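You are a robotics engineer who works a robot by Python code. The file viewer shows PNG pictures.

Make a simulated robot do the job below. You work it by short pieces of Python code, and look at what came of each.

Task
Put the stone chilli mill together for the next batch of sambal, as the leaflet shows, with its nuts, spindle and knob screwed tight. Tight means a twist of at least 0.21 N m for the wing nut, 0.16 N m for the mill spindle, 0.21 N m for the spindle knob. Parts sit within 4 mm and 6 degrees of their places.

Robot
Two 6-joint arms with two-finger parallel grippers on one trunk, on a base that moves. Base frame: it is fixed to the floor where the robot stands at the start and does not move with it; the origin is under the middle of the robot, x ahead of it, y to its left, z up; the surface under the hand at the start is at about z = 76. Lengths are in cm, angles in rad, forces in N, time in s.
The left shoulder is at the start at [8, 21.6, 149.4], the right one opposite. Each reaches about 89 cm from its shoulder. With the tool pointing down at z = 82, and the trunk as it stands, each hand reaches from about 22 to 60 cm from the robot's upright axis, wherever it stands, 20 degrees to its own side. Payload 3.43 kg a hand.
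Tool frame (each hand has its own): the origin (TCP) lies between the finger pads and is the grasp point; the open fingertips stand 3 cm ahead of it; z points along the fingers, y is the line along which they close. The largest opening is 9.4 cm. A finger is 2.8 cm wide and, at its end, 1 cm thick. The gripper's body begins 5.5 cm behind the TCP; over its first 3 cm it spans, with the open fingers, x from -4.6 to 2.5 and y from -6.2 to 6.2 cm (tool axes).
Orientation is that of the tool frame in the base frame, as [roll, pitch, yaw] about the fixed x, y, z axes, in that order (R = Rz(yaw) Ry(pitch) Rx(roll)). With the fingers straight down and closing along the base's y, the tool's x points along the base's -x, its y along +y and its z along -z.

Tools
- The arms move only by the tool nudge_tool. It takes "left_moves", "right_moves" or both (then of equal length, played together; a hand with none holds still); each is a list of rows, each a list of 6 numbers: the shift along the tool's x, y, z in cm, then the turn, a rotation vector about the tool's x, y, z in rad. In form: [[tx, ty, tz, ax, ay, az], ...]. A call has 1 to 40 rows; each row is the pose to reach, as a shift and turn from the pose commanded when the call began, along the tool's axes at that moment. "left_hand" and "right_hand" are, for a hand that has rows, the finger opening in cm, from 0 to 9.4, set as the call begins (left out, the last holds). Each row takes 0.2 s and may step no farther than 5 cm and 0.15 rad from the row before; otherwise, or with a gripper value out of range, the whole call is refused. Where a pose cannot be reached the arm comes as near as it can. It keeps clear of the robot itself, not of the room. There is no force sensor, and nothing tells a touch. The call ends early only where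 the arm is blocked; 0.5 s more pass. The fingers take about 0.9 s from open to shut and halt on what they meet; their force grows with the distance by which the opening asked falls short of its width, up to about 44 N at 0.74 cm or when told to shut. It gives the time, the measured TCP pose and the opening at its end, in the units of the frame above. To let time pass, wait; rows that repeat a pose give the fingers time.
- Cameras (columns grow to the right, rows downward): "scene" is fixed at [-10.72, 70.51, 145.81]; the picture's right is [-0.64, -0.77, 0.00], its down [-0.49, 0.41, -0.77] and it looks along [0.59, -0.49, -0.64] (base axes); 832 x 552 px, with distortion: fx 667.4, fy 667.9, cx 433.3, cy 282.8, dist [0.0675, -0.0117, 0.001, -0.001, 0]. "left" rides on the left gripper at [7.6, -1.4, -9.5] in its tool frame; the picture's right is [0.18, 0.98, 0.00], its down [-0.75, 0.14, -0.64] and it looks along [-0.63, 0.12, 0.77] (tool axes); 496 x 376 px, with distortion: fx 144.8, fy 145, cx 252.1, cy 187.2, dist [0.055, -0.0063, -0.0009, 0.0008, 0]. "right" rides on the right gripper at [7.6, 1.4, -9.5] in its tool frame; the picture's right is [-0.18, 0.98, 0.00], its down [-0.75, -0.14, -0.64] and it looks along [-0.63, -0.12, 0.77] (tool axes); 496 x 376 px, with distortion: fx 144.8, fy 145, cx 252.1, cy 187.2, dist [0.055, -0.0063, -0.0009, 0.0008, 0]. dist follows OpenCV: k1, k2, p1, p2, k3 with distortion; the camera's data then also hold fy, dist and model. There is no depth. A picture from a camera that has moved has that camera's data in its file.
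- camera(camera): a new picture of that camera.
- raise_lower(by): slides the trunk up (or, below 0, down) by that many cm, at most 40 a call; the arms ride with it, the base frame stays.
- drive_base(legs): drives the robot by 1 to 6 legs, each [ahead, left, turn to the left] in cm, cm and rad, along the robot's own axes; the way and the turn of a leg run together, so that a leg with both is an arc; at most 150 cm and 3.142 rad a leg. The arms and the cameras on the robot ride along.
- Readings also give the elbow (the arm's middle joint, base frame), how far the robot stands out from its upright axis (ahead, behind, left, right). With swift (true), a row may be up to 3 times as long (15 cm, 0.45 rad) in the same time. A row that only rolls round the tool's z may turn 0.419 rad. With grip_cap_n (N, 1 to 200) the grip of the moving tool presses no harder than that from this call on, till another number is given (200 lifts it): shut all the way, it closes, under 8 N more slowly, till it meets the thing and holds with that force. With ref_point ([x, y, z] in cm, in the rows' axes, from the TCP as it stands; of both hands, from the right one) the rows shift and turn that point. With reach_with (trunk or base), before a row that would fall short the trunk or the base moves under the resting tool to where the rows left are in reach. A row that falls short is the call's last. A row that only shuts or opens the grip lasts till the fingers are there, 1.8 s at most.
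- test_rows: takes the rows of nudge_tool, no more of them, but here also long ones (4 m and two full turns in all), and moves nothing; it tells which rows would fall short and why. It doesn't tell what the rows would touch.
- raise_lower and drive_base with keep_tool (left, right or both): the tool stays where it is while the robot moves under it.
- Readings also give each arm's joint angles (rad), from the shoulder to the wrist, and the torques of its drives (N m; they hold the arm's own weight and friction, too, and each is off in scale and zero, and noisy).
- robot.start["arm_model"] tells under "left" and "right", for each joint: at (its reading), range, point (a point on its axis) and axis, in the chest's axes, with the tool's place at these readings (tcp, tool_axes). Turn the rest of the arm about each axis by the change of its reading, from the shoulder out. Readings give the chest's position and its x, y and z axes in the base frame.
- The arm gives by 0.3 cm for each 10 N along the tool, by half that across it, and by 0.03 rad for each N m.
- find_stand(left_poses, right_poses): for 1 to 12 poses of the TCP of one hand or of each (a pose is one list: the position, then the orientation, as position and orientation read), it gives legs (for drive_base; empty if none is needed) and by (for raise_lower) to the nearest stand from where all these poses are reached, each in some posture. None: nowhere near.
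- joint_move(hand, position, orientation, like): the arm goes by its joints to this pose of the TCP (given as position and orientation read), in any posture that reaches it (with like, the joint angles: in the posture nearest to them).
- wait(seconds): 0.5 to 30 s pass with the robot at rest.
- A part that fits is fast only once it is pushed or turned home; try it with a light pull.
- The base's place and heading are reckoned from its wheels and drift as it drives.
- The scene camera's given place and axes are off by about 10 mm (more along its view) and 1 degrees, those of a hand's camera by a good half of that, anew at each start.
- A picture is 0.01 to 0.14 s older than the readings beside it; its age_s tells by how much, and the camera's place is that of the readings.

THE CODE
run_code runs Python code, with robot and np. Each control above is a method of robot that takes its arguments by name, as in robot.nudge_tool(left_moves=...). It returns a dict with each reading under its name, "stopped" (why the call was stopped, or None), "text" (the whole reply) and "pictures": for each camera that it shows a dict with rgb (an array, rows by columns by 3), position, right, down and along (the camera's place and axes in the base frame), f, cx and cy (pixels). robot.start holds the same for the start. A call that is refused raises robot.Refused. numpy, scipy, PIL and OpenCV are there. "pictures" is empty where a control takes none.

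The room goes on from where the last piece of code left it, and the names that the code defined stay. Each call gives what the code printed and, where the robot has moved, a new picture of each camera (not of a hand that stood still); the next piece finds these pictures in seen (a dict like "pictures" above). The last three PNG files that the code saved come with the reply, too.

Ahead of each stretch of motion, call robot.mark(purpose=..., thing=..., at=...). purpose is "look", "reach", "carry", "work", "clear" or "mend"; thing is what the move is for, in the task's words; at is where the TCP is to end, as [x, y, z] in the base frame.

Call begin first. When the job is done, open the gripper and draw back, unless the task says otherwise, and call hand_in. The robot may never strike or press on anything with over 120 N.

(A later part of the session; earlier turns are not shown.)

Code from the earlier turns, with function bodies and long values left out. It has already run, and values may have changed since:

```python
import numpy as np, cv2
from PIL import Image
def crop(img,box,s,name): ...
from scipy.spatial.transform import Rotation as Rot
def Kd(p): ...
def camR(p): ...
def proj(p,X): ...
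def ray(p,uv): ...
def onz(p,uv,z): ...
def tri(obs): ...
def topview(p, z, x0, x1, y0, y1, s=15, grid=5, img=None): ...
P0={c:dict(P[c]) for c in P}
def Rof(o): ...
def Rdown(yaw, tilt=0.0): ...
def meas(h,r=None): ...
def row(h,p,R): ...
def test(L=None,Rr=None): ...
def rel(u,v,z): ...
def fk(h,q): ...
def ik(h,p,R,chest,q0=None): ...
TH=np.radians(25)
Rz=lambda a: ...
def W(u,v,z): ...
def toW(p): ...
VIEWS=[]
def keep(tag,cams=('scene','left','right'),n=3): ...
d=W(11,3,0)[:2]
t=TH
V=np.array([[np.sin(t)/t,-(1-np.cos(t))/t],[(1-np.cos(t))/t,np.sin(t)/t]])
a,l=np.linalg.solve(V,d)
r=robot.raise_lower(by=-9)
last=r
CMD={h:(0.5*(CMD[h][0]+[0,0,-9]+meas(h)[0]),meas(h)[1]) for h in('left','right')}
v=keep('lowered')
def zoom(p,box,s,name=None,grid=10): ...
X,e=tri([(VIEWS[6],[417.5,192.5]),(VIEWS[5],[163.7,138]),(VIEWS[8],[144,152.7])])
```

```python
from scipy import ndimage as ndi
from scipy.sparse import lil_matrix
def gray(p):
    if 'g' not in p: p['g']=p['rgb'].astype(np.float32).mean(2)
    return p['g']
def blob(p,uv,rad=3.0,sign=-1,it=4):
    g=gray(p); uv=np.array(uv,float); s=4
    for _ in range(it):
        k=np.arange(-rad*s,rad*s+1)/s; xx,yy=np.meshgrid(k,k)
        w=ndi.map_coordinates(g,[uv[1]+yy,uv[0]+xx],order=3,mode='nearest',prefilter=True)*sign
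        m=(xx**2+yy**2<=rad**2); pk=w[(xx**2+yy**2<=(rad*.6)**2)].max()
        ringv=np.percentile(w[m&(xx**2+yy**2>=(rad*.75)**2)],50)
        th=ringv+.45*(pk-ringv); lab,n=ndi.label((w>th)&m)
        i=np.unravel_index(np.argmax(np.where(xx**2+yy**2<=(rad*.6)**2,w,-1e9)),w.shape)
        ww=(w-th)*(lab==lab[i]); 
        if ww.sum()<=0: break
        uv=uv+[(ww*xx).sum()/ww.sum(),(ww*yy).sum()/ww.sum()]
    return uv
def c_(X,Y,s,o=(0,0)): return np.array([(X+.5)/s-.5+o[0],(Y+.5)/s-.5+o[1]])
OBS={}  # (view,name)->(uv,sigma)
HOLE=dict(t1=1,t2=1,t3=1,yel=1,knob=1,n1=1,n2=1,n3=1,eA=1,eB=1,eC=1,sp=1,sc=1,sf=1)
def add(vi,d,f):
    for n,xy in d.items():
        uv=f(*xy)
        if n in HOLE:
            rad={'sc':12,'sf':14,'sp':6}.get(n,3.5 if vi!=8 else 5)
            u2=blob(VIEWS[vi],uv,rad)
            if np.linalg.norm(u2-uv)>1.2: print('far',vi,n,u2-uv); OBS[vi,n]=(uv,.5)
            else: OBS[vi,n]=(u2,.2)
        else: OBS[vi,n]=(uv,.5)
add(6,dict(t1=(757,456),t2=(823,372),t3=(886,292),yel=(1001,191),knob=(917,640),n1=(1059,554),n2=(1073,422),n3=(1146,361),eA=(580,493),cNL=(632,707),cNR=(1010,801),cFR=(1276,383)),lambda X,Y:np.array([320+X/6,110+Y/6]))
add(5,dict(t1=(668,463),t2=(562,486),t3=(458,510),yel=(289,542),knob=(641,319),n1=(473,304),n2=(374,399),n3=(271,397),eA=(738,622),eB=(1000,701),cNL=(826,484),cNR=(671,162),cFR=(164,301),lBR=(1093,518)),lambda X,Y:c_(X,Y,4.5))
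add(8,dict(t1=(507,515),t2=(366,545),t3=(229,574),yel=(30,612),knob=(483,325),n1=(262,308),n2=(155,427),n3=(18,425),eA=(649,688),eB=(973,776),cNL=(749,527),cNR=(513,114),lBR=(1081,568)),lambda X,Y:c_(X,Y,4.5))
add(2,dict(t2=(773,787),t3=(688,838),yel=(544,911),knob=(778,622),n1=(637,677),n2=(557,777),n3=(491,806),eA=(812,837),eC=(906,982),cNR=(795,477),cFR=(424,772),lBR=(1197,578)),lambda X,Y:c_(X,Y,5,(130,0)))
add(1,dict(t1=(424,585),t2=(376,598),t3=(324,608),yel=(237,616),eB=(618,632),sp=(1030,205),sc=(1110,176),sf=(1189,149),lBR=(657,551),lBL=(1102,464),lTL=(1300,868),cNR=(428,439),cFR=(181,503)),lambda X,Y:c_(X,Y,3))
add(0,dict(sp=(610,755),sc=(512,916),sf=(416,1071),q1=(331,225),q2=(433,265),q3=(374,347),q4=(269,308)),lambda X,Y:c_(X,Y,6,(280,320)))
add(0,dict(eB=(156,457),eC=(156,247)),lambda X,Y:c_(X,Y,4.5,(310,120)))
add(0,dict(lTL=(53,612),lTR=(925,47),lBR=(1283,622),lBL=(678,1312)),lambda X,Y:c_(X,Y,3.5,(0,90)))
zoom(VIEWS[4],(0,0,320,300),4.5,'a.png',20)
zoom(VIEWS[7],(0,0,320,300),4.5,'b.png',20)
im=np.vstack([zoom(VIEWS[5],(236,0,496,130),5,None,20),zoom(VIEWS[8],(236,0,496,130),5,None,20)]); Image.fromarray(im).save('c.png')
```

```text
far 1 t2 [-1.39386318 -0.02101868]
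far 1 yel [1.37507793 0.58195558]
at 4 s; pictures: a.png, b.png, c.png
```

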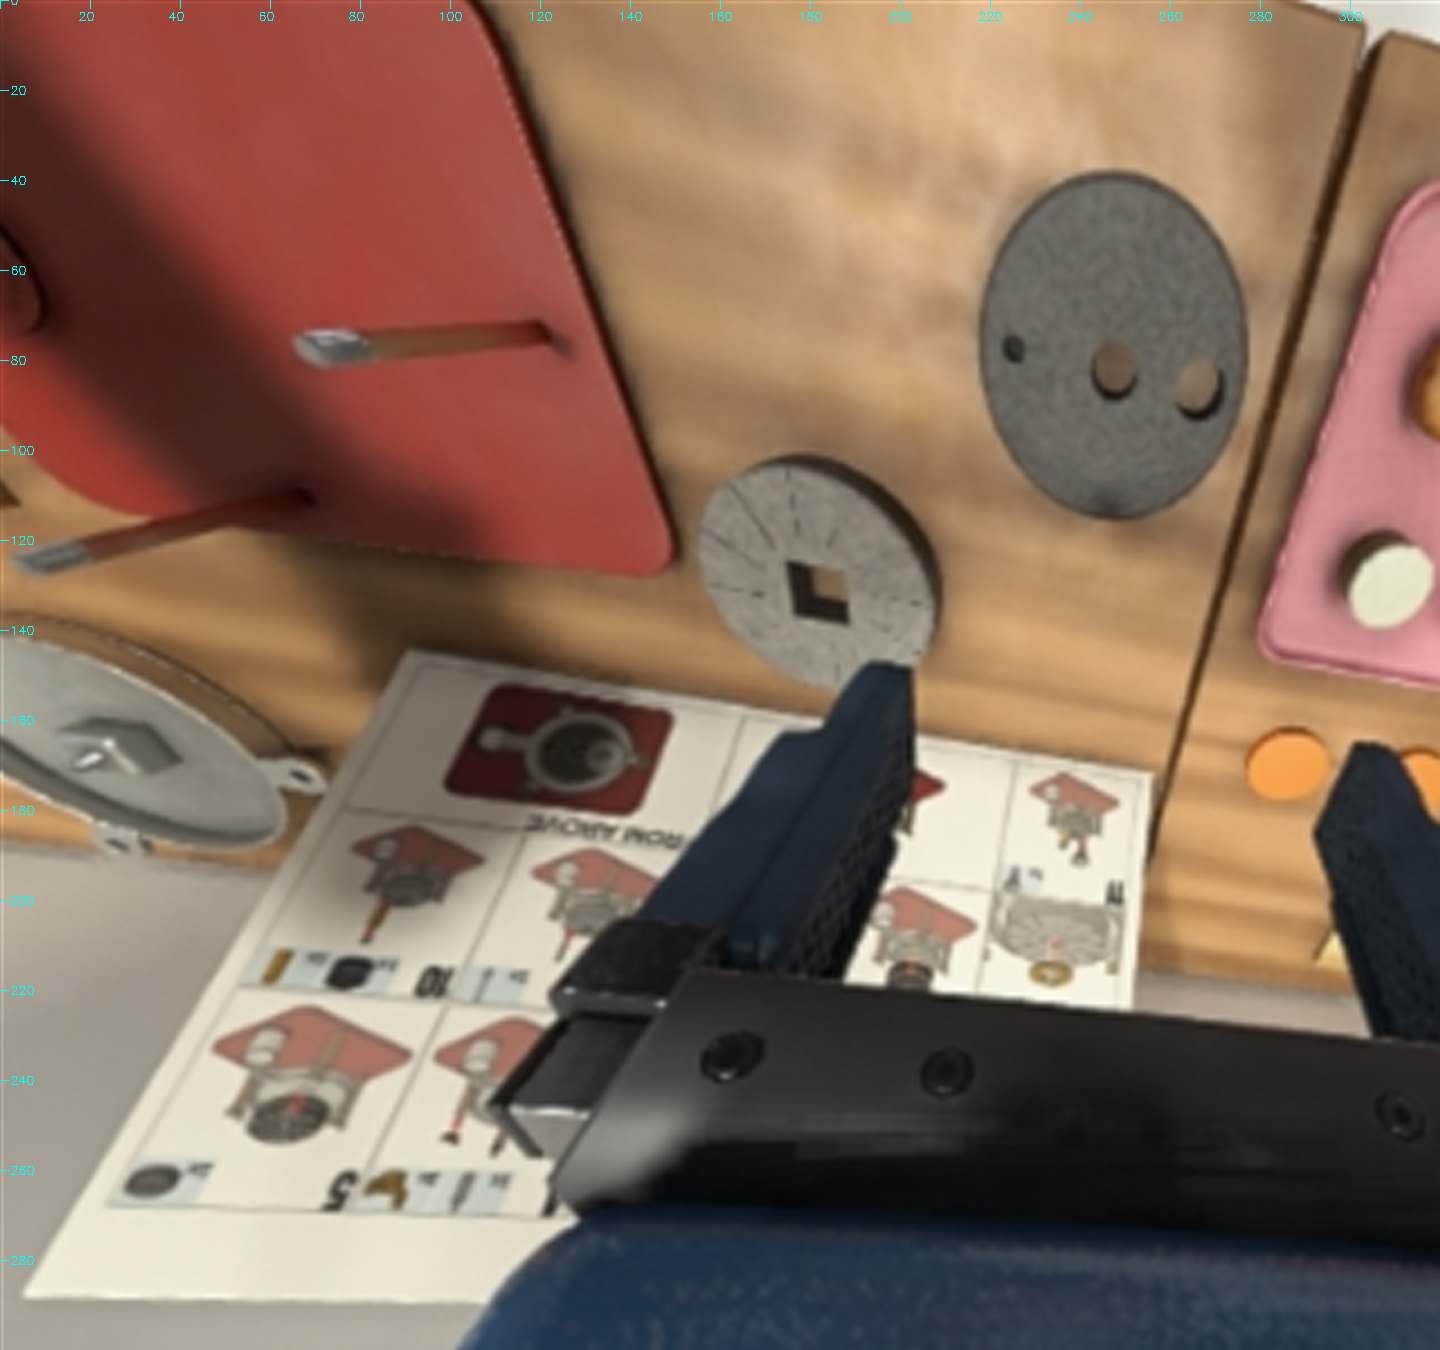

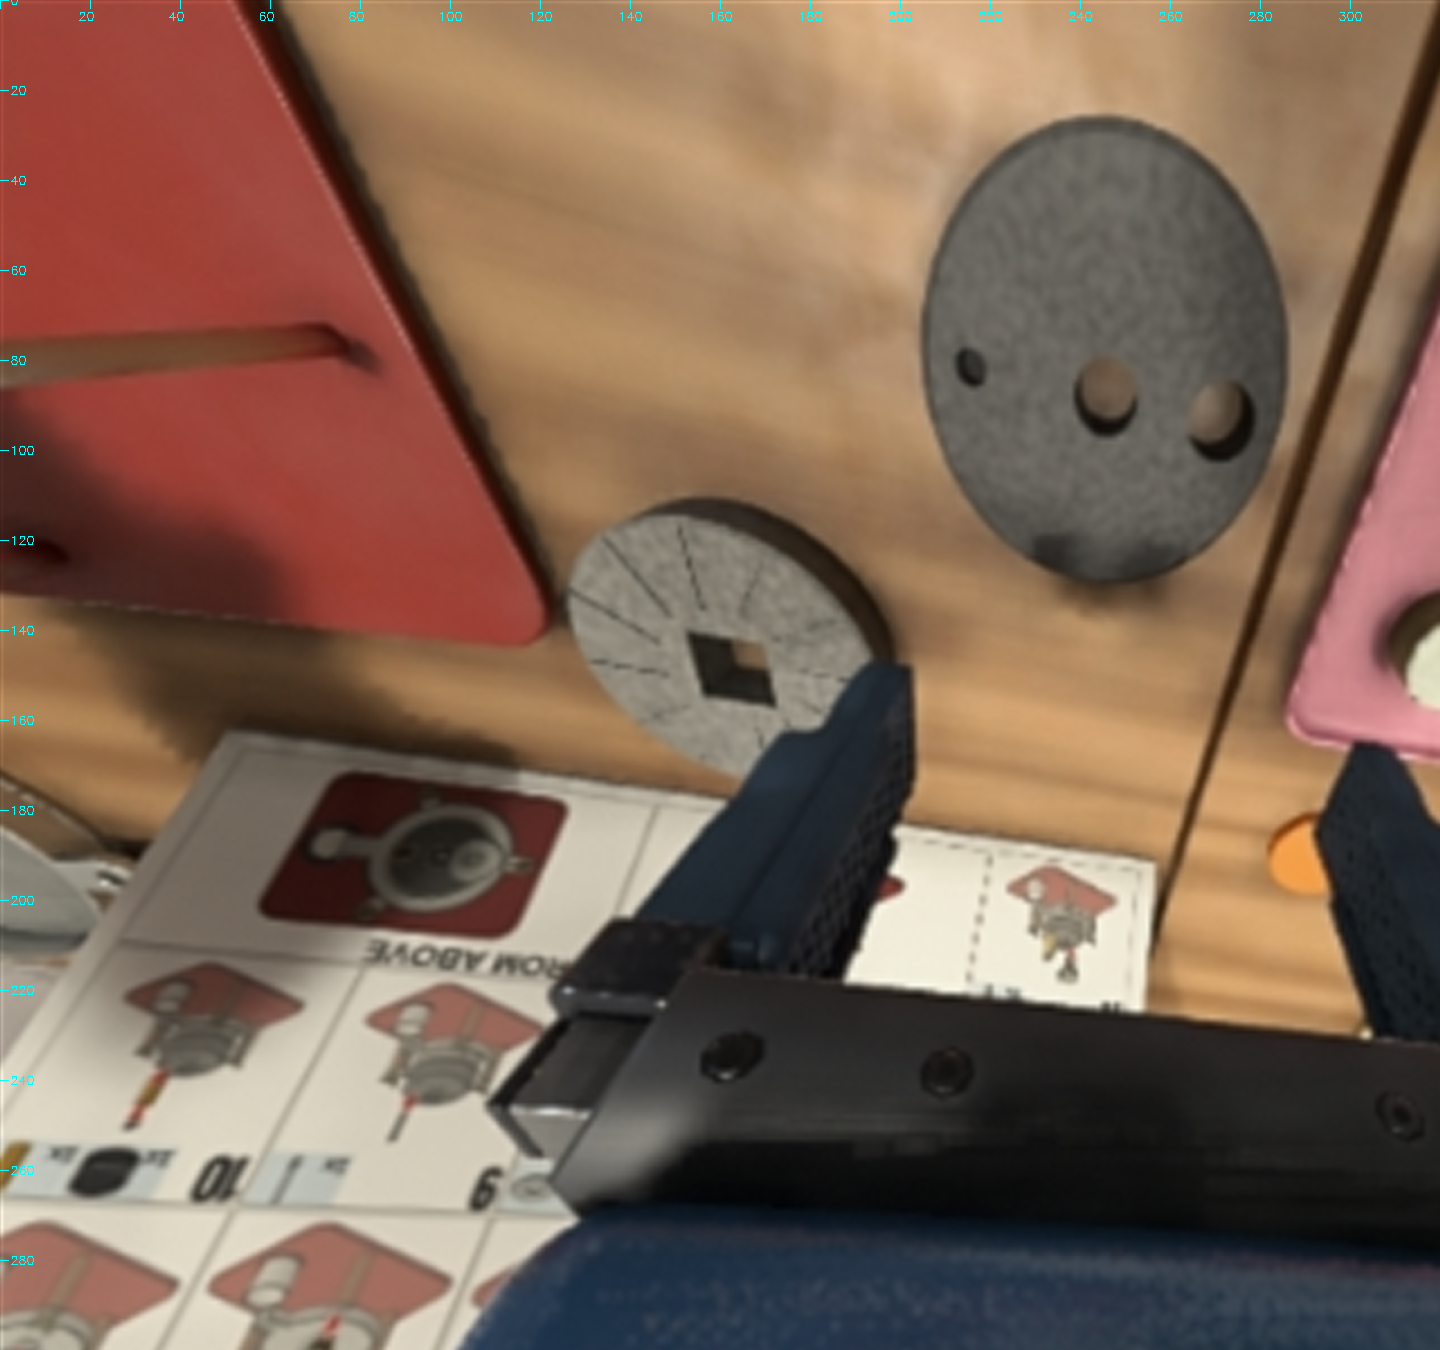

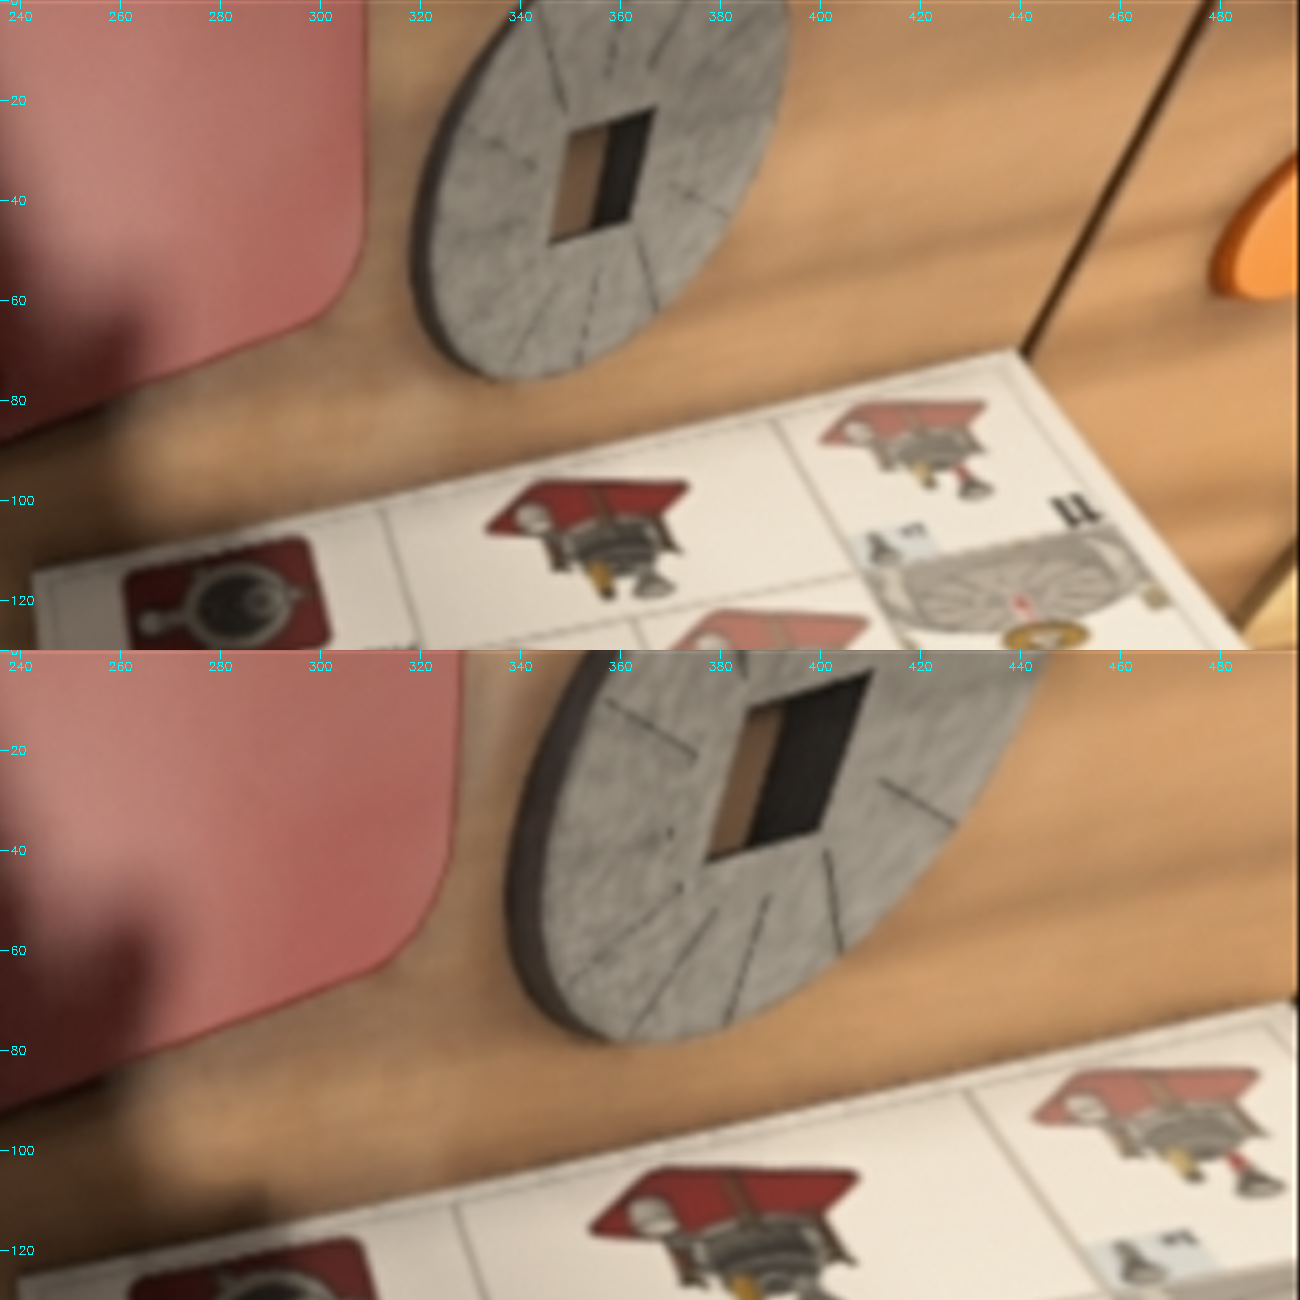

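```python
def addm(vi,d,f,s=.45):
    for n,xy in d.items(): OBS[vi,n]=(np.array(f(*xy),float),s)
f45=lambda X,Y:(X/4.5,Y/4.5)
addm(4,dict(q2=(786,561),q3=(845,568),q1=(794,618),q4=(851,626),sp=(1014,348),sc=(1114,370),sf=(1199,388),lBR=(409,649),lBL=(1153,774),lTR=(22,1297),eB=(298,774),eC=(120,844)),f45)
addm(7,dict(q2=(686,631),q3=(765,643),q1=(701,696),q4=(777,709),sp=(971,367),sc=(1106,396),sf=(1222,419),lBR=(228,729),lBL=(1157,862)),f45)
addm(5,dict(q2=(568,134),q3=(659,105),q1=(548,245),q4=(630,221),lBL=(1014,347)),lambda X,Y:(236+X/5,Y/5))
addm(8,dict(q2=(749,711),q3=(874,669),q1=(704,865),q4=(821,831),lBL=(1287,1000)),lambda X,Y:(236+X/5,(Y-650)/5))
PAR={}; PRI={}
def setp(n,val,sig=None,mean=None):
    PAR[n]=np.array(val,float)
    PRI[n]=(np.array(val if mean is None else mean,float),np.ones(len(PAR[n]))*(50. if sig is None else np.array(sig,float)))
setp('c_scene',np.zeros(6),[.017]*3+[1,1,2]); setp('c_left',np.zeros(6),[.012]*3+[.6,.6,1]); setp('c_right',np.zeros(6),[.012]*3+[.6,.6,1])
setp('odo',np.zeros(3),[.5,.5,.01])
def rv(w):
    t=np.linalg.norm(w); Kx=np.array([[0,-w[2],w[1]],[w[2],0,-w[0]],[-w[1],w[0],0]])
    return np.eye(3)+Kx if t<1e-9 else np.eye(3)+np.sin(t)/t*Kx+(1-np.cos(t))/t**2*Kx@Kx
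VSIG=[.0012]*3+[.07]*3
def vdeps(vi):
    p=VIEWS[vi]; d=['c_'+p['cam']]
    if p['cam']!='scene':
        n='v%d'%vi
        if n not in PAR: setp(n,np.zeros(6),np.array(VSIG)*(3 if p['tag']=='drove' else 1))
        d.append(n)
        if p['tag']=='start': d.append('odo')
    return d
def cam(vi,par=None):
    par=par or PAR; p=VIEWS[vi]; vdeps(vi)
    if 'R0' not in p: p['R0']=camR(p)
    R=p['R0']; t=p['position']
    if p['cam']!='scene':
        e=par.get('v%d'%vi,np.zeros(6)); R=rv(e[:3])@R; t=t+e[3:]
        if p['tag']=='start':
            o=par['odo']; Q=rv(np.array([0,0,o[2]])); R=Q@R; t=Q@t+[o[0],o[1],0]
    c=par['c_'+p['cam']]; t=t+R@c[3:]; R=R@rv(c[:3])
    return dict(position=t,R=R,right=R[:,0],down=R[:,1],along=R[:,2],f=p['f'],fy=p['fy'],cx=p['cx'],cy=p['cy'],dist=p['dist'],rgb=p['rgb'])
_camR=camR
def camR(p): return p['R'] if 'R' in p else _camR(p)
BLK={}  # key -> (deps, fn(par)->normalised residuals)
def ptblock(vi,n,uv,s):
    BLK['p',vi,n]=(vdeps(vi)+['P'+n],lambda par:(proj(cam(vi,par),par['P'+n])-uv)/s)
def solve(free=None,it=6,c=2.5,keys=None,verb=True):
    global COV,IDX
    bl=[BLK[k] for k in (keys if keys is not None else BLK)]
    names=sorted({d for b in bl for d in b[0] if free is None or d in free})
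    bl=[b for b in bl if any(d in names for d in b[0])]
    IDX={};k=0
    for n in names: IDX[n]=slice(k,k+len(PAR[n])); k+=len(PAR[n])
    for _ in range(it):
        H=np.zeros((k,k)); g=np.zeros(k); cost=0;N=0
        for n in names:
            m,s=PRI[n]; i=IDX[n]; H[i,i]+=np.diag(1/s**2); g[i]+=(PAR[n]-m)/s**2
        for deps,fn in bl:
            r0=fn(PAR); cols=[];J=[]
            for d in deps:
                if d not in IDX: continue
                for j in range(len(PAR[d])):
                    o=PAR[d][j]; PAR[d][j]=o+1e-5; J.append((fn(PAR)-r0)/1e-5); PAR[d][j]=o; cols.append(IDX[d].start+j)
            J=np.array(J).T; w=1/(1+(r0/c)**2); cols=np.array(cols)
            H[np.ix_(cols,cols)]+=J.T@(J*w[:,None]); g[cols]+=J.T@(w*r0); cost+=(w*r0**2).sum();N+=len(r0)
        dx=-np.linalg.solve(H,g)
        for n in names: PAR[n]+=dx[IDX[n]]
        if np.abs(dx).max()<1e-3: break
    COV=np.linalg.inv(H)
    if verb: print('rms',round(np.sqrt(cost/N),2),'N',N)
def sd(n): return np.sqrt(np.diag(COV)[IDX[n]])
for n in {k[1] for k in OBS}:
    ob=[(VIEWS[v],OBS[v,m][0]) for v,m in OBS if m==n]
    if len(ob)>1:
        setp('P'+n,tri(ob)[0])
        for v,m in OBS:
            if m==n: ptblock(v,n,*OBS[v,m])
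solve(c=30,it=3);solve()
np.set_printoptions(precision=3,suppress=True,linewidth=160)
for n in sorted(PAR):
    if n in IDX: print(n,PAR[n],sd(n))
print([(k,BLK[k][1](PAR).round(1)) for k in BLK if np.abs(BLK[k][1](PAR)).max()>2.5])
```

```text
rms 0.51 N 216
rms 0.45 N 216
PcFR [ 63.985 -17.818  76.786] [0.759 0.7   0.814]
PcNL [63.492  9.769 77.088] [0.679 0.52  0.772]
PcNR [53.104  4.486 76.829] [0.617 0.508 0.759]
PeA [72.113  4.744 78.193] [0.745 0.562 0.76 ]
PeB [73.199 20.182 78.264] [0.728 0.513 0.738]
PeC [85.911 11.403 78.238] [0.855 0.593 0.767]
Pknob [58.552  3.146 79.   ] [0.65  0.527 0.743]
PlBL [44.341 61.457 76.785] [0.535 0.562 0.675]
PlBR [61.539 23.86  76.763] [0.637 0.467 0.731]
PlTL [ 58.077  67.692 102.153] [0.607 0.595 0.569]
PlTR [ 74.849  30.152 102.42 ] [0.839 0.539 0.627]
Pn1 [60.267 -4.323 77.957] [0.683 0.575 0.764]
Pn2 [65.438 -9.984 77.906] [0.735 0.629 0.78 ]
Pn3 [ 66.482 -14.3    77.921] [0.756 0.664 0.789]
Pq1 [46.012 40.083 79.165] [0.523 0.44  0.68 ]
Pq2 [43.572 39.009 79.091] [0.512 0.432 0.68 ]
Pq3 [42.391 41.402 79.056] [0.507 0.438 0.677]
Pq4 [44.848 42.551 79.134] [0.518 0.447 0.677]
Psc [28.428 47.607 79.446] [0.472 0.451 0.669]
Psf [26.888 50.823 79.439] [0.473 0.468 0.666]
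Psp [30.136 44.029 79.47 ] [0.472 0.435 0.672]
Pt1 [62.132  6.236 84.837] [0.66  0.525 0.704]
Pt2 [64.315  1.753 84.796] [0.685 0.554 0.712]
Pt3 [66.528 -2.725 84.799] [0.713 0.588 0.722]
Pyel [ 70.882 -11.688  83.198] [0.773 0.663 0.754]
c_left [ 0.002  0.001  0.002  0.074 -0.271 -0.106] [0.005 0.005 0.006 0.411 0.394 0.598]
c_right [0.    0.    0.005 0.015 0.6   0.135] [0.005 0.005 0.006 0.441 0.421 0.661]
c_scene [-0.002  0.001  0.014  0.82   0.612  0.605] [0.004 0.006 0.005 0.55  0.513 0.83 ]
odo [-0.159  0.062  0.003] [0.221 0.288 0.002]
v1 [-0.     0.    -0.    -0.02  -0.015  0.016] [0.001 0.001 0.001 0.065 0.065 0.063]
v2 [ 0.    -0.    -0.     0.017  0.016  0.002] [0.001 0.001 0.001 0.064 0.065 0.066]
v4 [ 0.001 -0.002 -0.002  0.14   0.084 -0.112] [0.003 0.003 0.002 0.105 0.102 0.133]
v5 [-0.003 -0.     0.001 -0.045 -0.037 -0.117] [0.002 0.002 0.001 0.102 0.086 0.108]
v7 [ 0.     0.     0.    -0.006  0.012 -0.005] [0.001 0.001 0.001 0.063 0.063 0.064]
v8 [ 0.     0.     0.     0.002 -0.016  0.016] [0.001 0.001 0.001 0.063 0.062 0.064]
[(('p', 1, 't2'), array([-2.6, -0.3]))]
at 4 s; pictures: none, as the robot has not moved
```

```python
# nominal hand-camera pose in the tool frame, averaged over readings
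def nominal(h):
    ts=[];Rs=[]
    for p in VIEWS:
        if p['cam']==h:
            t,R=meas(h,p['read']); ts.append(R.T@(p['position']-t)); Rs.append(R.T@_camR(p))
    return np.array(ts),Rot.from_matrix(np.array(Rs))
NOM={}
for h in('left','right'):
    ts,Rs=nominal(h); print(h,ts,(Rs.mean().inv()*Rs).as_rotvec(),Rs.mean().as_matrix().T,sep='\n')
    NOM[h]=(np.array([7.6,1.4 if h=='right' else -1.4,-9.5]),Rs.mean().as_matrix())
def toolcam(h,par=None):
    par=par or PAR; t,R=NOM[h]; c=par['c_'+h]; p=VIEWS[2]
    return dict(position=t+R@c[3:],R=R@rv(c[:3]),f=p['f'],fy=p['fy'],cx=p['cx'],cy=p['cy'],dist=p['dist'])
def draw(im,box,s,uv,col=(0,255,0),r=1):
    for q in np.reshape(uv,(-1,2)):
        if abs(q[0])<5000: cv2.circle(im,(int((q[0]-box[0])*s*16),int((q[1]-box[1])*s*16)),r*16,col,-1,cv2.LINE_AA,4)
ims=[]
for h,vi in(('right',2),('left',1)):
    box=(140,120,400,250);s=6.5
    p=dict(VIEWS[vi]); p['rgb']=(255*(p['rgb']/255.)**.55).astype(np.uint8)
    im=zoom(p,box,s)
    pts=[[x,sg*y,z] for sg in(1,-1) for x in(-1.4,1.4) for y in(4.7,5.7) for z in(3,)]+[[x,sg*4.7,z] for sg in(1,-1) for x in(-1.4,1.4) for z in np.arange(-3,3,.5)]
    draw(im,box,s,proj(toolcam(h),pts),r=2); ims.append(im)
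Image.fromarray(np.vstack(ims)).save('a.png')
```

```text
left
[[ 7.593 -1.282 -9.426]
 [ 7.681 -1.381 -9.396]
 [ 7.487 -1.443 -9.448]]
[[ 0.001 -0.     0.001]
 [ 0.     0.002 -0.001]
 [-0.001 -0.002  0.   ]]
[[ 0.184  0.983  0.001]
 [-0.753  0.142 -0.642]
 [-0.632  0.118  0.766]]
right
[[ 7.699  1.496 -9.365]
 [ 7.54   1.581 -9.336]
 [ 7.809  1.42  -9.328]]
[[ 0.    -0.002 -0.   ]
 [-0.001  0.002  0.001]
 [ 0.     0.    -0.001]]
[[-0.186  0.983 -0.002]
 [-0.753 -0.144 -0.642]
 [-0.631 -0.118  0.767]]
at 4 s; pictures: a.png
```

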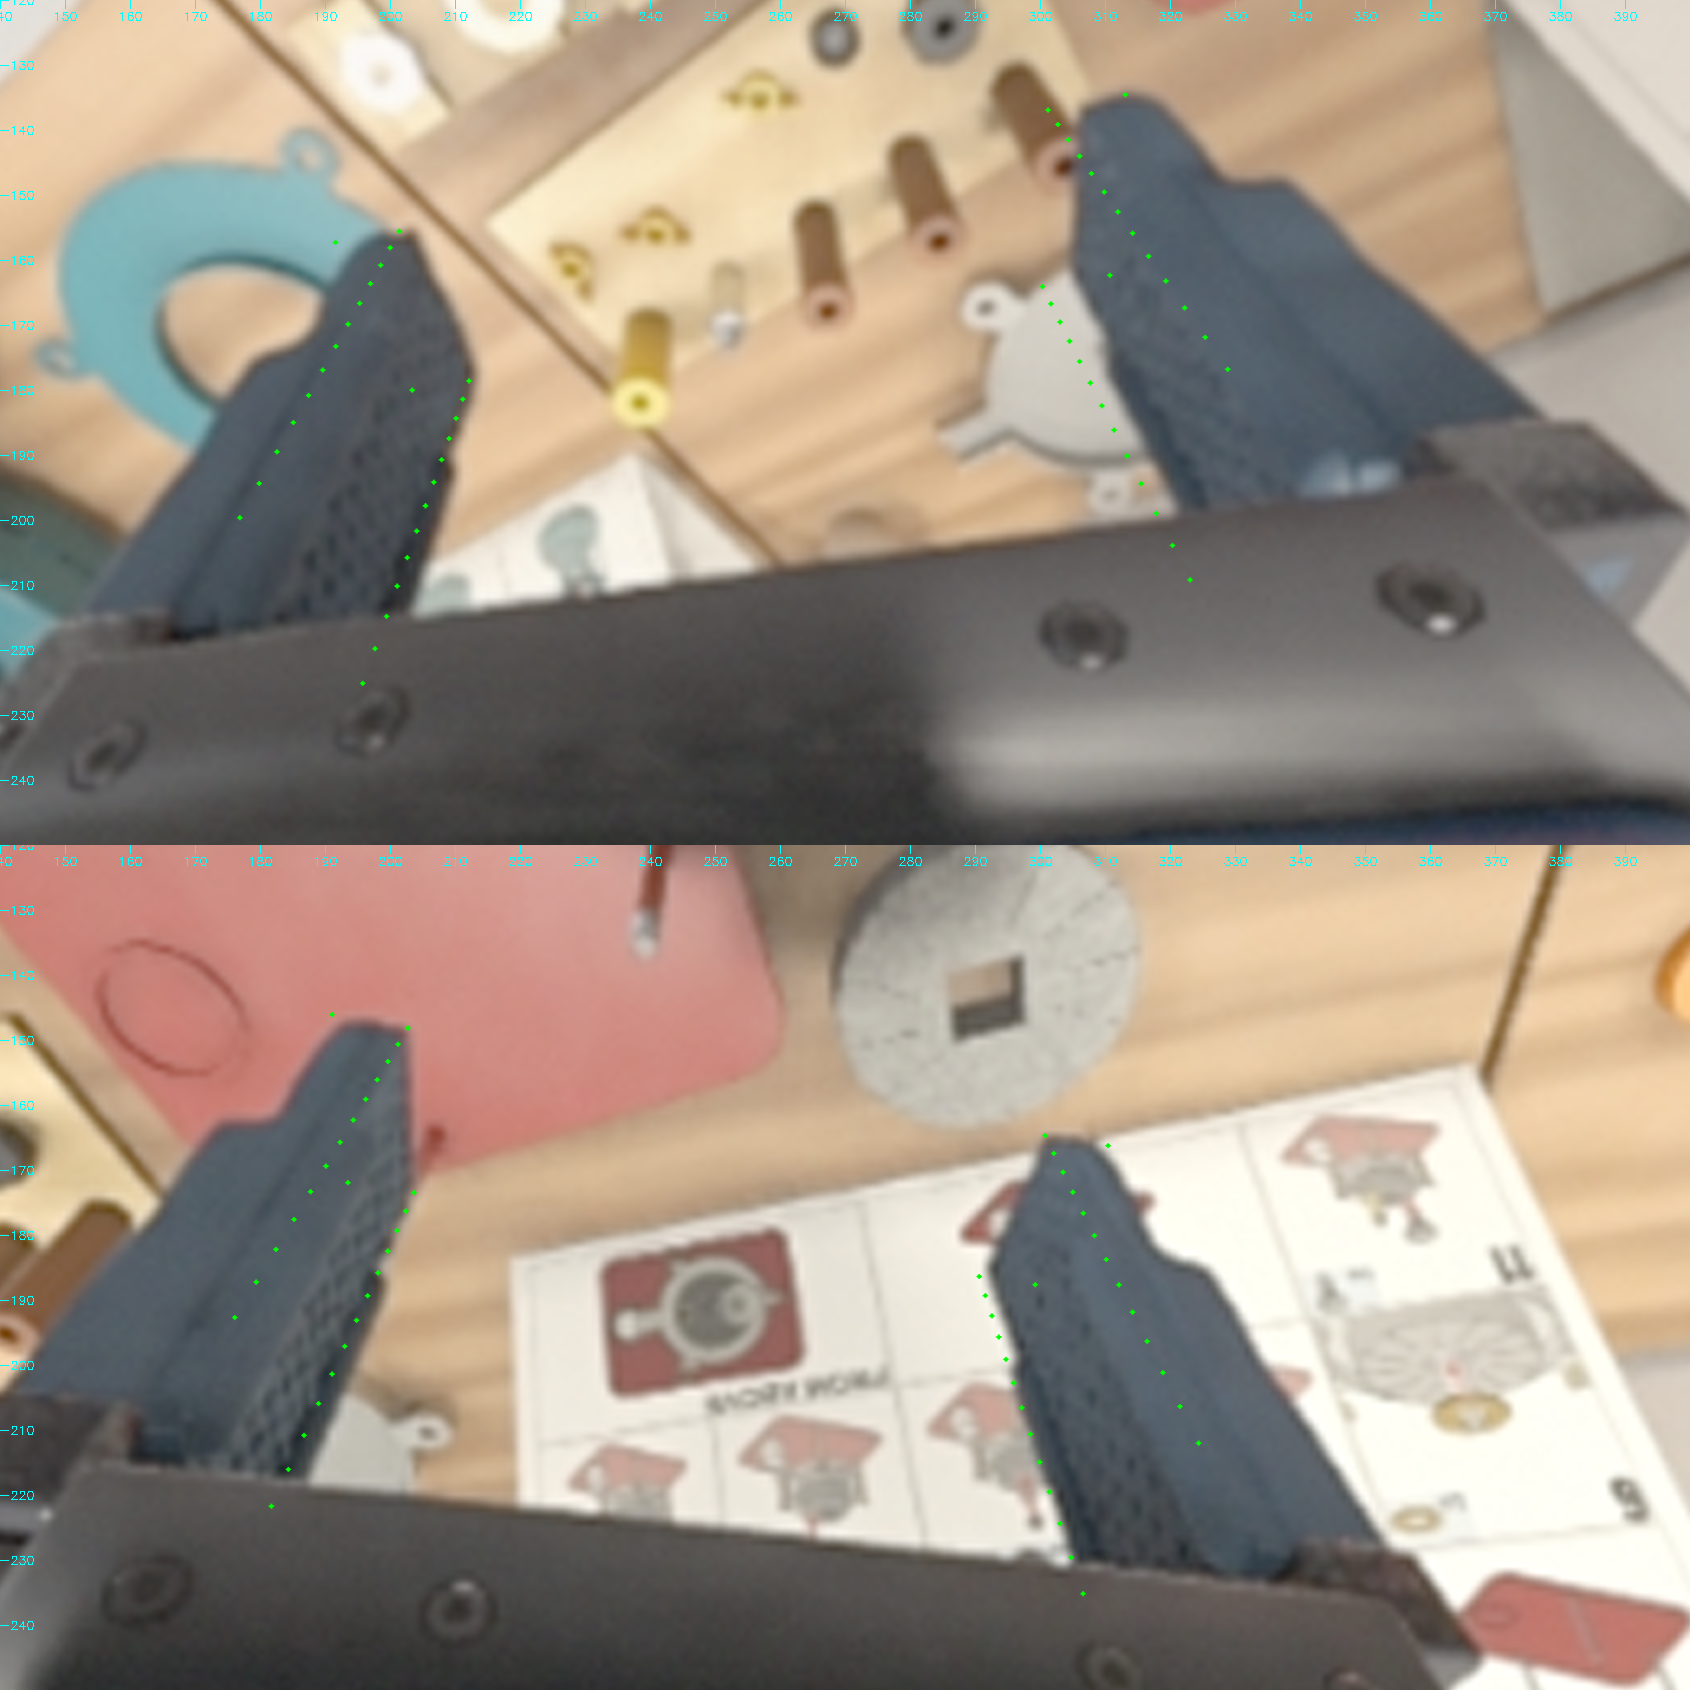

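```python
setp('fing',[1.38,3.0,0.0],[.08,.08,.03]); setp('screw',[2.5,-6.,2.3,4.6],[.3,1,1,1])
FOB={'right':[((1,-1),(203.5,155.5)),((-1,-1),(213,177.5)),((1,1),(306,136.2)),((-1,1),(305,162))],
     'left':[((1,-1),(202.8,148)),((-1,-1),(203.7,173.5)),((1,1),(300.6,164.8)),((-1,1),(292.3,184.5))]}
SOB={'right':[((3,-1),(156.5,236)),((2,-1),(197.5,230.5)),((2,1),(306.7,217.7)),((3,1),(360,212))],
     'left':[((3,-1),(162.5,234.5)),((2,-1),(210.5,237.5)),((2,1),(310.5,247))]}
for h in FOB:
    def fn(par,h=h):
        a,z,d=par['fing']; X=[[sx*a,sy*(4.7+d),z] for (sx,sy),_ in FOB[h]]
        return ((proj(toolcam(h,par),X)-np.array([u for _,u in FOB[h]]))/.6).ravel()
    BLK['fing',h]=(['c_'+h,'fing'],fn)
    def fn2(par,h=h):
        s=par['screw']; X=[[s[0],sy*s[i],s[1]] for (i,sy),_ in SOB[h]]
        return ((proj(toolcam(h,par),X)-np.array([u for _,u in SOB[h]]))/.6).ravel()
    BLK['screw',h]=(['c_'+h,'screw'],fn2)
solve(c=30,it=4);solve()
for n in ['c_left','c_right','c_scene','odo','fing','screw','Pt1','PcNL','Psc','Pq1','PlBL']: print(n,PAR[n],sd(n))
for k in BLK:
    if k[0] in('fing','screw'): print(k,BLK[k][1](PAR).round(1))
X,e=tri([(cam(6),[395.7,135.2]),(cam(5),[141.3,184]),(cam(8),[120.2,205.1])]);print('cup top',X,toW(X),e)
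```

```text
rms 0.53 N 246
rms 0.48 N 246
c_left [ 0.003  0.004  0.006 -0.027 -0.222  0.03 ] [0.004 0.002 0.002 0.035 0.082 0.125]
c_right [ 0.001  0.002  0.007 -0.312  0.641  0.503] [0.004 0.002 0.002 0.028 0.08  0.122]
c_scene [-0.006  0.001  0.015  0.83   0.407  0.288] [0.003 0.003 0.003 0.26  0.291 0.289]
odo [-0.101 -0.098  0.004] [0.109 0.132 0.002]
fing [1.303 3.001 0.005] [0.025 0.079 0.029]
screw [ 2.313 -6.168  2.104  3.848] [0.1   0.126 0.044 0.078]
Pt1 [62.513  5.904 84.349] [0.136 0.116 0.173]
PcNL [63.873  9.487 76.541] [0.195 0.158 0.26 ]
Psc [28.524 47.668 79.124] [0.094 0.092 0.196]
Pq1 [46.27  40.056 78.753] [0.11  0.082 0.175]
PlBL [44.594 61.63  76.412] [0.13  0.135 0.193]
('fing', 'right') [ 0.  -0.2  0.9 -0.1  0.1 -0.3 -0.6  0.3]
('screw', 'right') [-0.1  0.8  0.3  0.7 -0.1 -0.5 -0.2 -0.8]
('fing', 'left') [-0.2  0.8 -0.1 -1.9  1.3 -0.  -0.9  1.2]
('screw', 'left') [ 0.1 -1.1 -0.2  0.3  0.1  0.7]
cup top [87.75  -2.415 80.851] [ 78.508 -39.273  80.851] [array([-0.5,  0.4]), array([-0. , -0.2]), array([-0.7,  0.2])]
at 4 s; pictures: none, as the robot has not moved
```

```python
import itertools
def gmask(vi):
    p=VIEWS[vi]
    if 'mask' in p: return p['mask']
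    m=np.zeros(p['rgb'].shape[:2],np.uint8)
    if p['cam']!='scene':
        h=p['cam']; w=p['read'][h+'_gripper_width']/2; tc=toolcam(h)
        for sg in(1,-1):
            for (x,y0,y1,z0,z1) in[(1.42,w,w+1.05,0,3.03),(1.5,w,w+2.0,-5.5,.9),(2,w-.3,w+2.2,-6,-4.3)]:
                uv=proj(tc,[[a,sg*b,c] for a in(-x,x) for b in(y0,y1) for c in(z0,z1)])
                cv2.fillConvexPoly(m,cv2.convexHull(uv.round().astype(np.int32)),1)
        poly={'right':[(122,266),(140,222),(152,218),(368,190),(402,196),(412,240),(496,345),(496,376),(55,376),(128,270)],'left':[(110,245),(130,212),(152,213),(357,232),(385,282),(450,376),(50,376),(128,270)]}[h]
        cv2.fillPoly(m,[np.array(poly,np.int32)],1); m=cv2.dilate(m,np.ones((3,3),np.uint8))
    m[:2]=1;m[-2:]=1;m[:,:2]=1;m[:,-2:]=1
    p['mask']=m; return m
def spl(p):
    if 'spl' not in p: p['spl']=[ndi.spline_filter(p['rgb'][...,k].astype(float),3) for k in range(3)]
    return p['spl']
def samp(p,uv): return np.stack([ndi.map_coordinates(c,[uv[...,1],uv[...,0]],order=3,prefilter=False,mode='nearest') for c in spl(p)],-1)
EDG={}
def edges(key,vi,deps,curve,rng=2.,pol=None,thr=8,sig=.3,ok=None,usemask=True,camf=None,cdeps=None):
    """curve(par,campos)->(N,3) ordered points. pol: rgb weights; edge rises along the left normal (outward for circles)."""
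    camf=camf or (lambda par:cam(vi,par)); cdeps=vdeps(vi) if cdeps is None else cdeps
    p=VIEWS[vi]; c=camf(PAR); X,inside=curve(PAR,c['position']); uv=proj(c,X)
    BLK.pop(('e',key,vi),None); EDG.pop((key,vi),None)
    H,Wd=p['rgb'].shape[:2]
    good=(uv[:,0]>2)&(uv[:,0]<Wd-3)&(uv[:,1]>2)&(uv[:,1]<H-3)
    if good.sum()<2: return 0
    t=np.gradient(uv,axis=0); L=np.linalg.norm(t,axis=1); t/=L[:,None]+1e-9; n=np.c_[t[:,1],-t[:,0]]
    n*=np.sign(((uv-proj(c,inside))*n).sum(1))[:,None]
    s=np.arange(-rng-.75,rng+.751,.125); q=uv[:,None]+s[None,:,None]*n[:,None]
    prof=(samp(p,q)*2+samp(p,q+.6*t[:,None])+samp(p,q-.6*t[:,None]))/4
    d=ndi.gaussian_filter1d(prof,2.5,axis=1,order=1,mode='nearest')/.125
    g=np.linalg.norm(d,axis=2)/np.sqrt(3) if pol is None else d@(np.array(pol,float)/np.linalg.norm(pol))/np.sqrt(3)
    pk=(g[:,1:-1]>g[:,2:])&(g[:,1:-1]>=g[:,:-2])&(np.abs(s[1:-1])<=rng)
    sc=np.where(pk,g[:,1:-1]*np.exp(-.5*(s[1:-1]/rng)**2),-1); i=sc.argmax(1)+1; a=np.arange(len(uv))
    gm=g[a,i]; off=s[i]+.125*.5*(g[a,i-1]-g[a,i+1])/np.minimum(g[a,i-1]-2*gm+g[a,i+1],-1e-9)
    good&=(sc.max(1)>0)&(gm>thr)
    e=uv+np.clip(off,-9,9)[:,None]*n
    if usemask:
        m=gmask(vi)
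        for k in(-1.2,0,1.2):
            z=e+k*n; good&=m[np.clip(z[:,1].round().astype(int),0,H-1),np.clip(z[:,0].round().astype(int),0,Wd-1)]==0
    if ok is not None: good&=ok(X,uv)
    if good.sum()<2: return 0
    # correlated errors: a whole curve counts as at most ~8 independent samples
    neff=min(max((L[good].sum())/3,1),8); sg=sig*np.sqrt(good.sum()/neff)
    e=e[good]; n=n[good]; k=sg/sig
    def fn(par):
        cc=camf(par); r=((proj(cc,curve(par,cc['position'])[0][good])-e)*n).sum(1)/sig
        return r/np.sqrt(1+(r/2.)**2)**.8/k
    BLK['e',key,vi]=(list(cdeps)+list(deps),fn); EDG[key,vi]=(e,n,curve,good,camf)
    return good.sum()
def circ(f,half=180,side=0,N=36):
    def cv(par,cp):
        x,y,z,r=f(par); a0=np.arctan2(cp[1]-y,cp[0]-x) if half<180 else 0
        a=a0+np.radians(side+np.linspace(-half,half,N,endpoint=half<180))
        return np.c_[x+r*np.cos(a),y+r*np.sin(a),np.full(N,z)],np.tile([x,y,z],(N,1))
    return cv
def sil(f,sgn,N=14):
    def cv(par,cp):
        x,y,r,z0,z1=f(par); d=np.hypot(cp[1]-y,cp[0]-x); a=np.arctan2(cp[1]-y,cp[0]-x)+sgn*np.arccos(min(r/d,1))
        z=np.linspace(z0,z1,N)
        return np.c_[np.full(N,x+r*np.cos(a)),np.full(N,y+r*np.sin(a)),z],np.c_[np.full(N,x),np.full(N,y),z]
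    return cv
def seg(f,N=14):
    def cv(par,cp):
        a,b,c=f(par); t=np.linspace(0,1,N)[:,None]; X=a+(b-a)*t
        return X,X+(c-(a+b)/2)*.2
    return cv
def show(vi,X=None,half=8,s=None,box=None,size=520,keys=None,gam=1):
    if box is None:
        c=cam(vi); uv=proj(c,X); k=np.abs(proj(c,np.array(X)+half*c['R'][:,0])-uv).max(); box=(uv[0]-k,uv[1]-k,uv[0]+k,uv[1]+k)
    s=s or size/(box[2]-box[0]); p=VIEWS[vi]
    if gam!=1: p=dict(rgb=(255*(p['rgb']/255.)**gam).astype(np.uint8))
    im=zoom(p,box,s,grid=20 if s<6 else 10)
    for (key,v),(e,n,curve,good,camf) in EDG.items():
        if v==vi and (keys is None or any(key.startswith(k) for k in keys)):
            c=camf(PAR); draw(im,box,s,proj(c,curve(PAR,c['position'])[0]),(0,255,0)); draw(im,box,s,e,(255,0,255))
    cv2.putText(im,'v%d'%vi,(30,45),0,.6,(255,255,255),2)
    return im
def sheet(ims,name='a.png',cols=3):
    h=max(i.shape[0] for i in ims); w=max(i.shape[1] for i in ims); rows=-(-len(ims)//cols)
    o=np.zeros((rows*h,min(cols,len(ims))*w,3),np.uint8)
    for k,i in enumerate(ims): o[k//cols*h:k//cols*h+i.shape[0],k%cols*w:k%cols*w+i.shape[1]]=i
    Image.fromarray(o).save(name)
setp('cup',[87.75,-2.4,80.85,2.35,2.1]); setp('table',[75.8],1)
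def m_cup(vi,rng=2):
    edges('cup_top',vi,['cup'],circ(lambda P:P['cup'][:4]),rng,pol=(-1,-1,-1),ok=(lambda X,uv:uv[:,0]>388) if vi==6 else None)
    edges('cup_bot',vi,['cup','table'],circ(lambda P:(*P['cup'][:2],P['table'][0],P['cup'][4]),70,N=12),rng)
for it in range(3):
    for vi in(5,6,8): m_cup(vi)
    solve(['cup','table'])
print(PAR['cup'],PAR['table'])
sheet([show(v,PAR['cup'][:3]-[0,0,2],6) for v in(5,6,8)])
```

```text
rms 0.53 N 94
rms 0.39 N 108
rms 0.4 N 107
[88.788 -2.931 80.33   2.794  1.985] [75.523]
at 4 s; pictures: a.png
```

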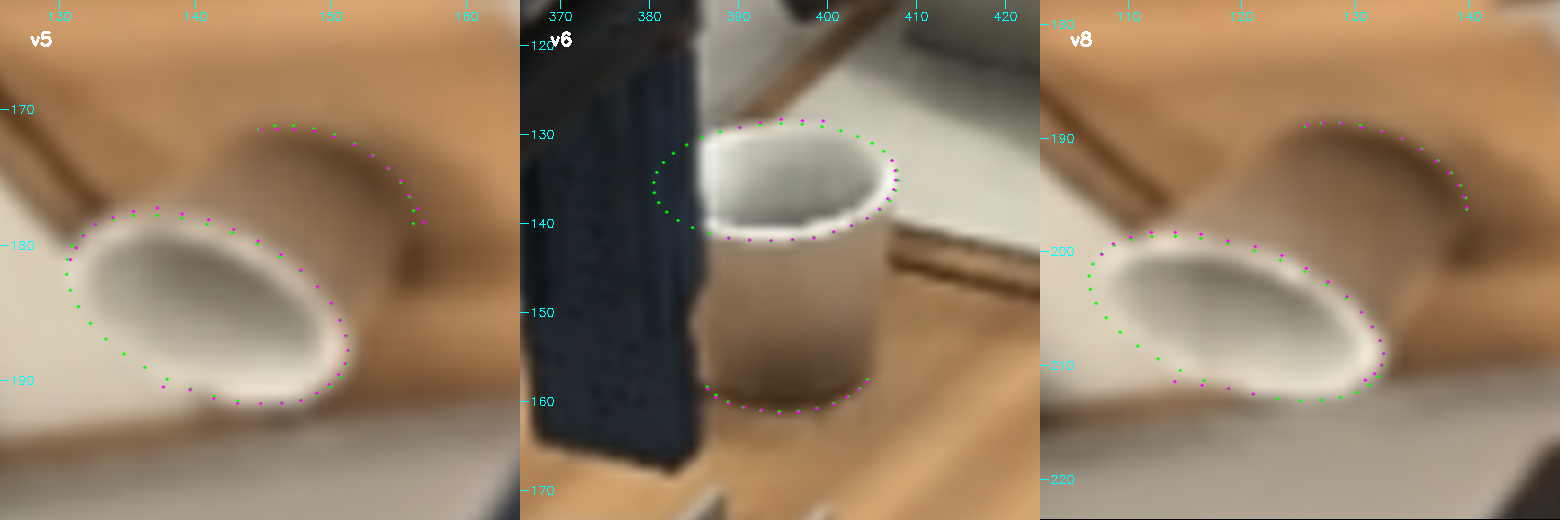

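```python
X,e=tri([(cam(6),[468.2,152]),(cam(5),c_(416,645,4.5)),(cam(8),c_(268,712,4.5)),(cam(2),c_(542,949,5,(130,0)))]);print('leaf2 corner',X,toW(X),e)
# points up its side edge: intersect rays with the plane of the edge seen from another view
def planeof(c,a,b):
    n=np.cross(ray(c,a),ray(c,b)); return n/np.linalg.norm(n),c['position']
def onplane(c,uv,pl):
    v=ray(c,uv); return c['position']+v*((pl[1]-c['position'])@pl[0])/(v@pl[0])
plx=planeof(cam(3),[468.2,152],[411,30])
for uv in(c_(416,645,4.5),c_(360,815,4.5),c_(303,985,4.5)): print(toW(onplane(cam(5),uv,plx)))
print('own leaflet',[toW(PAR['Pl'+n]) for n in('BL','BR','TL','TR')])
print('table back',toW(onz(cam(8),c_(1000,895,4.5),75.6)))
sheet([zoom(VIEWS[3],(370,0,560,190),4),zoom(VIEWS[0],(370,200,560,390),4)],cols=2)
```

```text
leaf2 corner [ 79.814 -15.035  75.878] [ 65.982 -47.357  75.878] [array([-0.8, -0.2]), array([ 0.6, -0.6]), array([-0.9, -0.2]), array([-0.2,  0.3])]
[ 66.32  -48.77   74.927]
[ 74.788 -56.916  79.725]
[ 85.707 -69.242  83.447]
own leaflet [array([66.462, 37.009, 76.412]), array([66.119, -4.692, 76.258]), array([ 81.659,  36.763, 102.031]), array([ 80.991,  -4.704, 102.127])]
table back [ 86.117 -15.441  75.6  ]
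at 4 s; pictures: a.png
```

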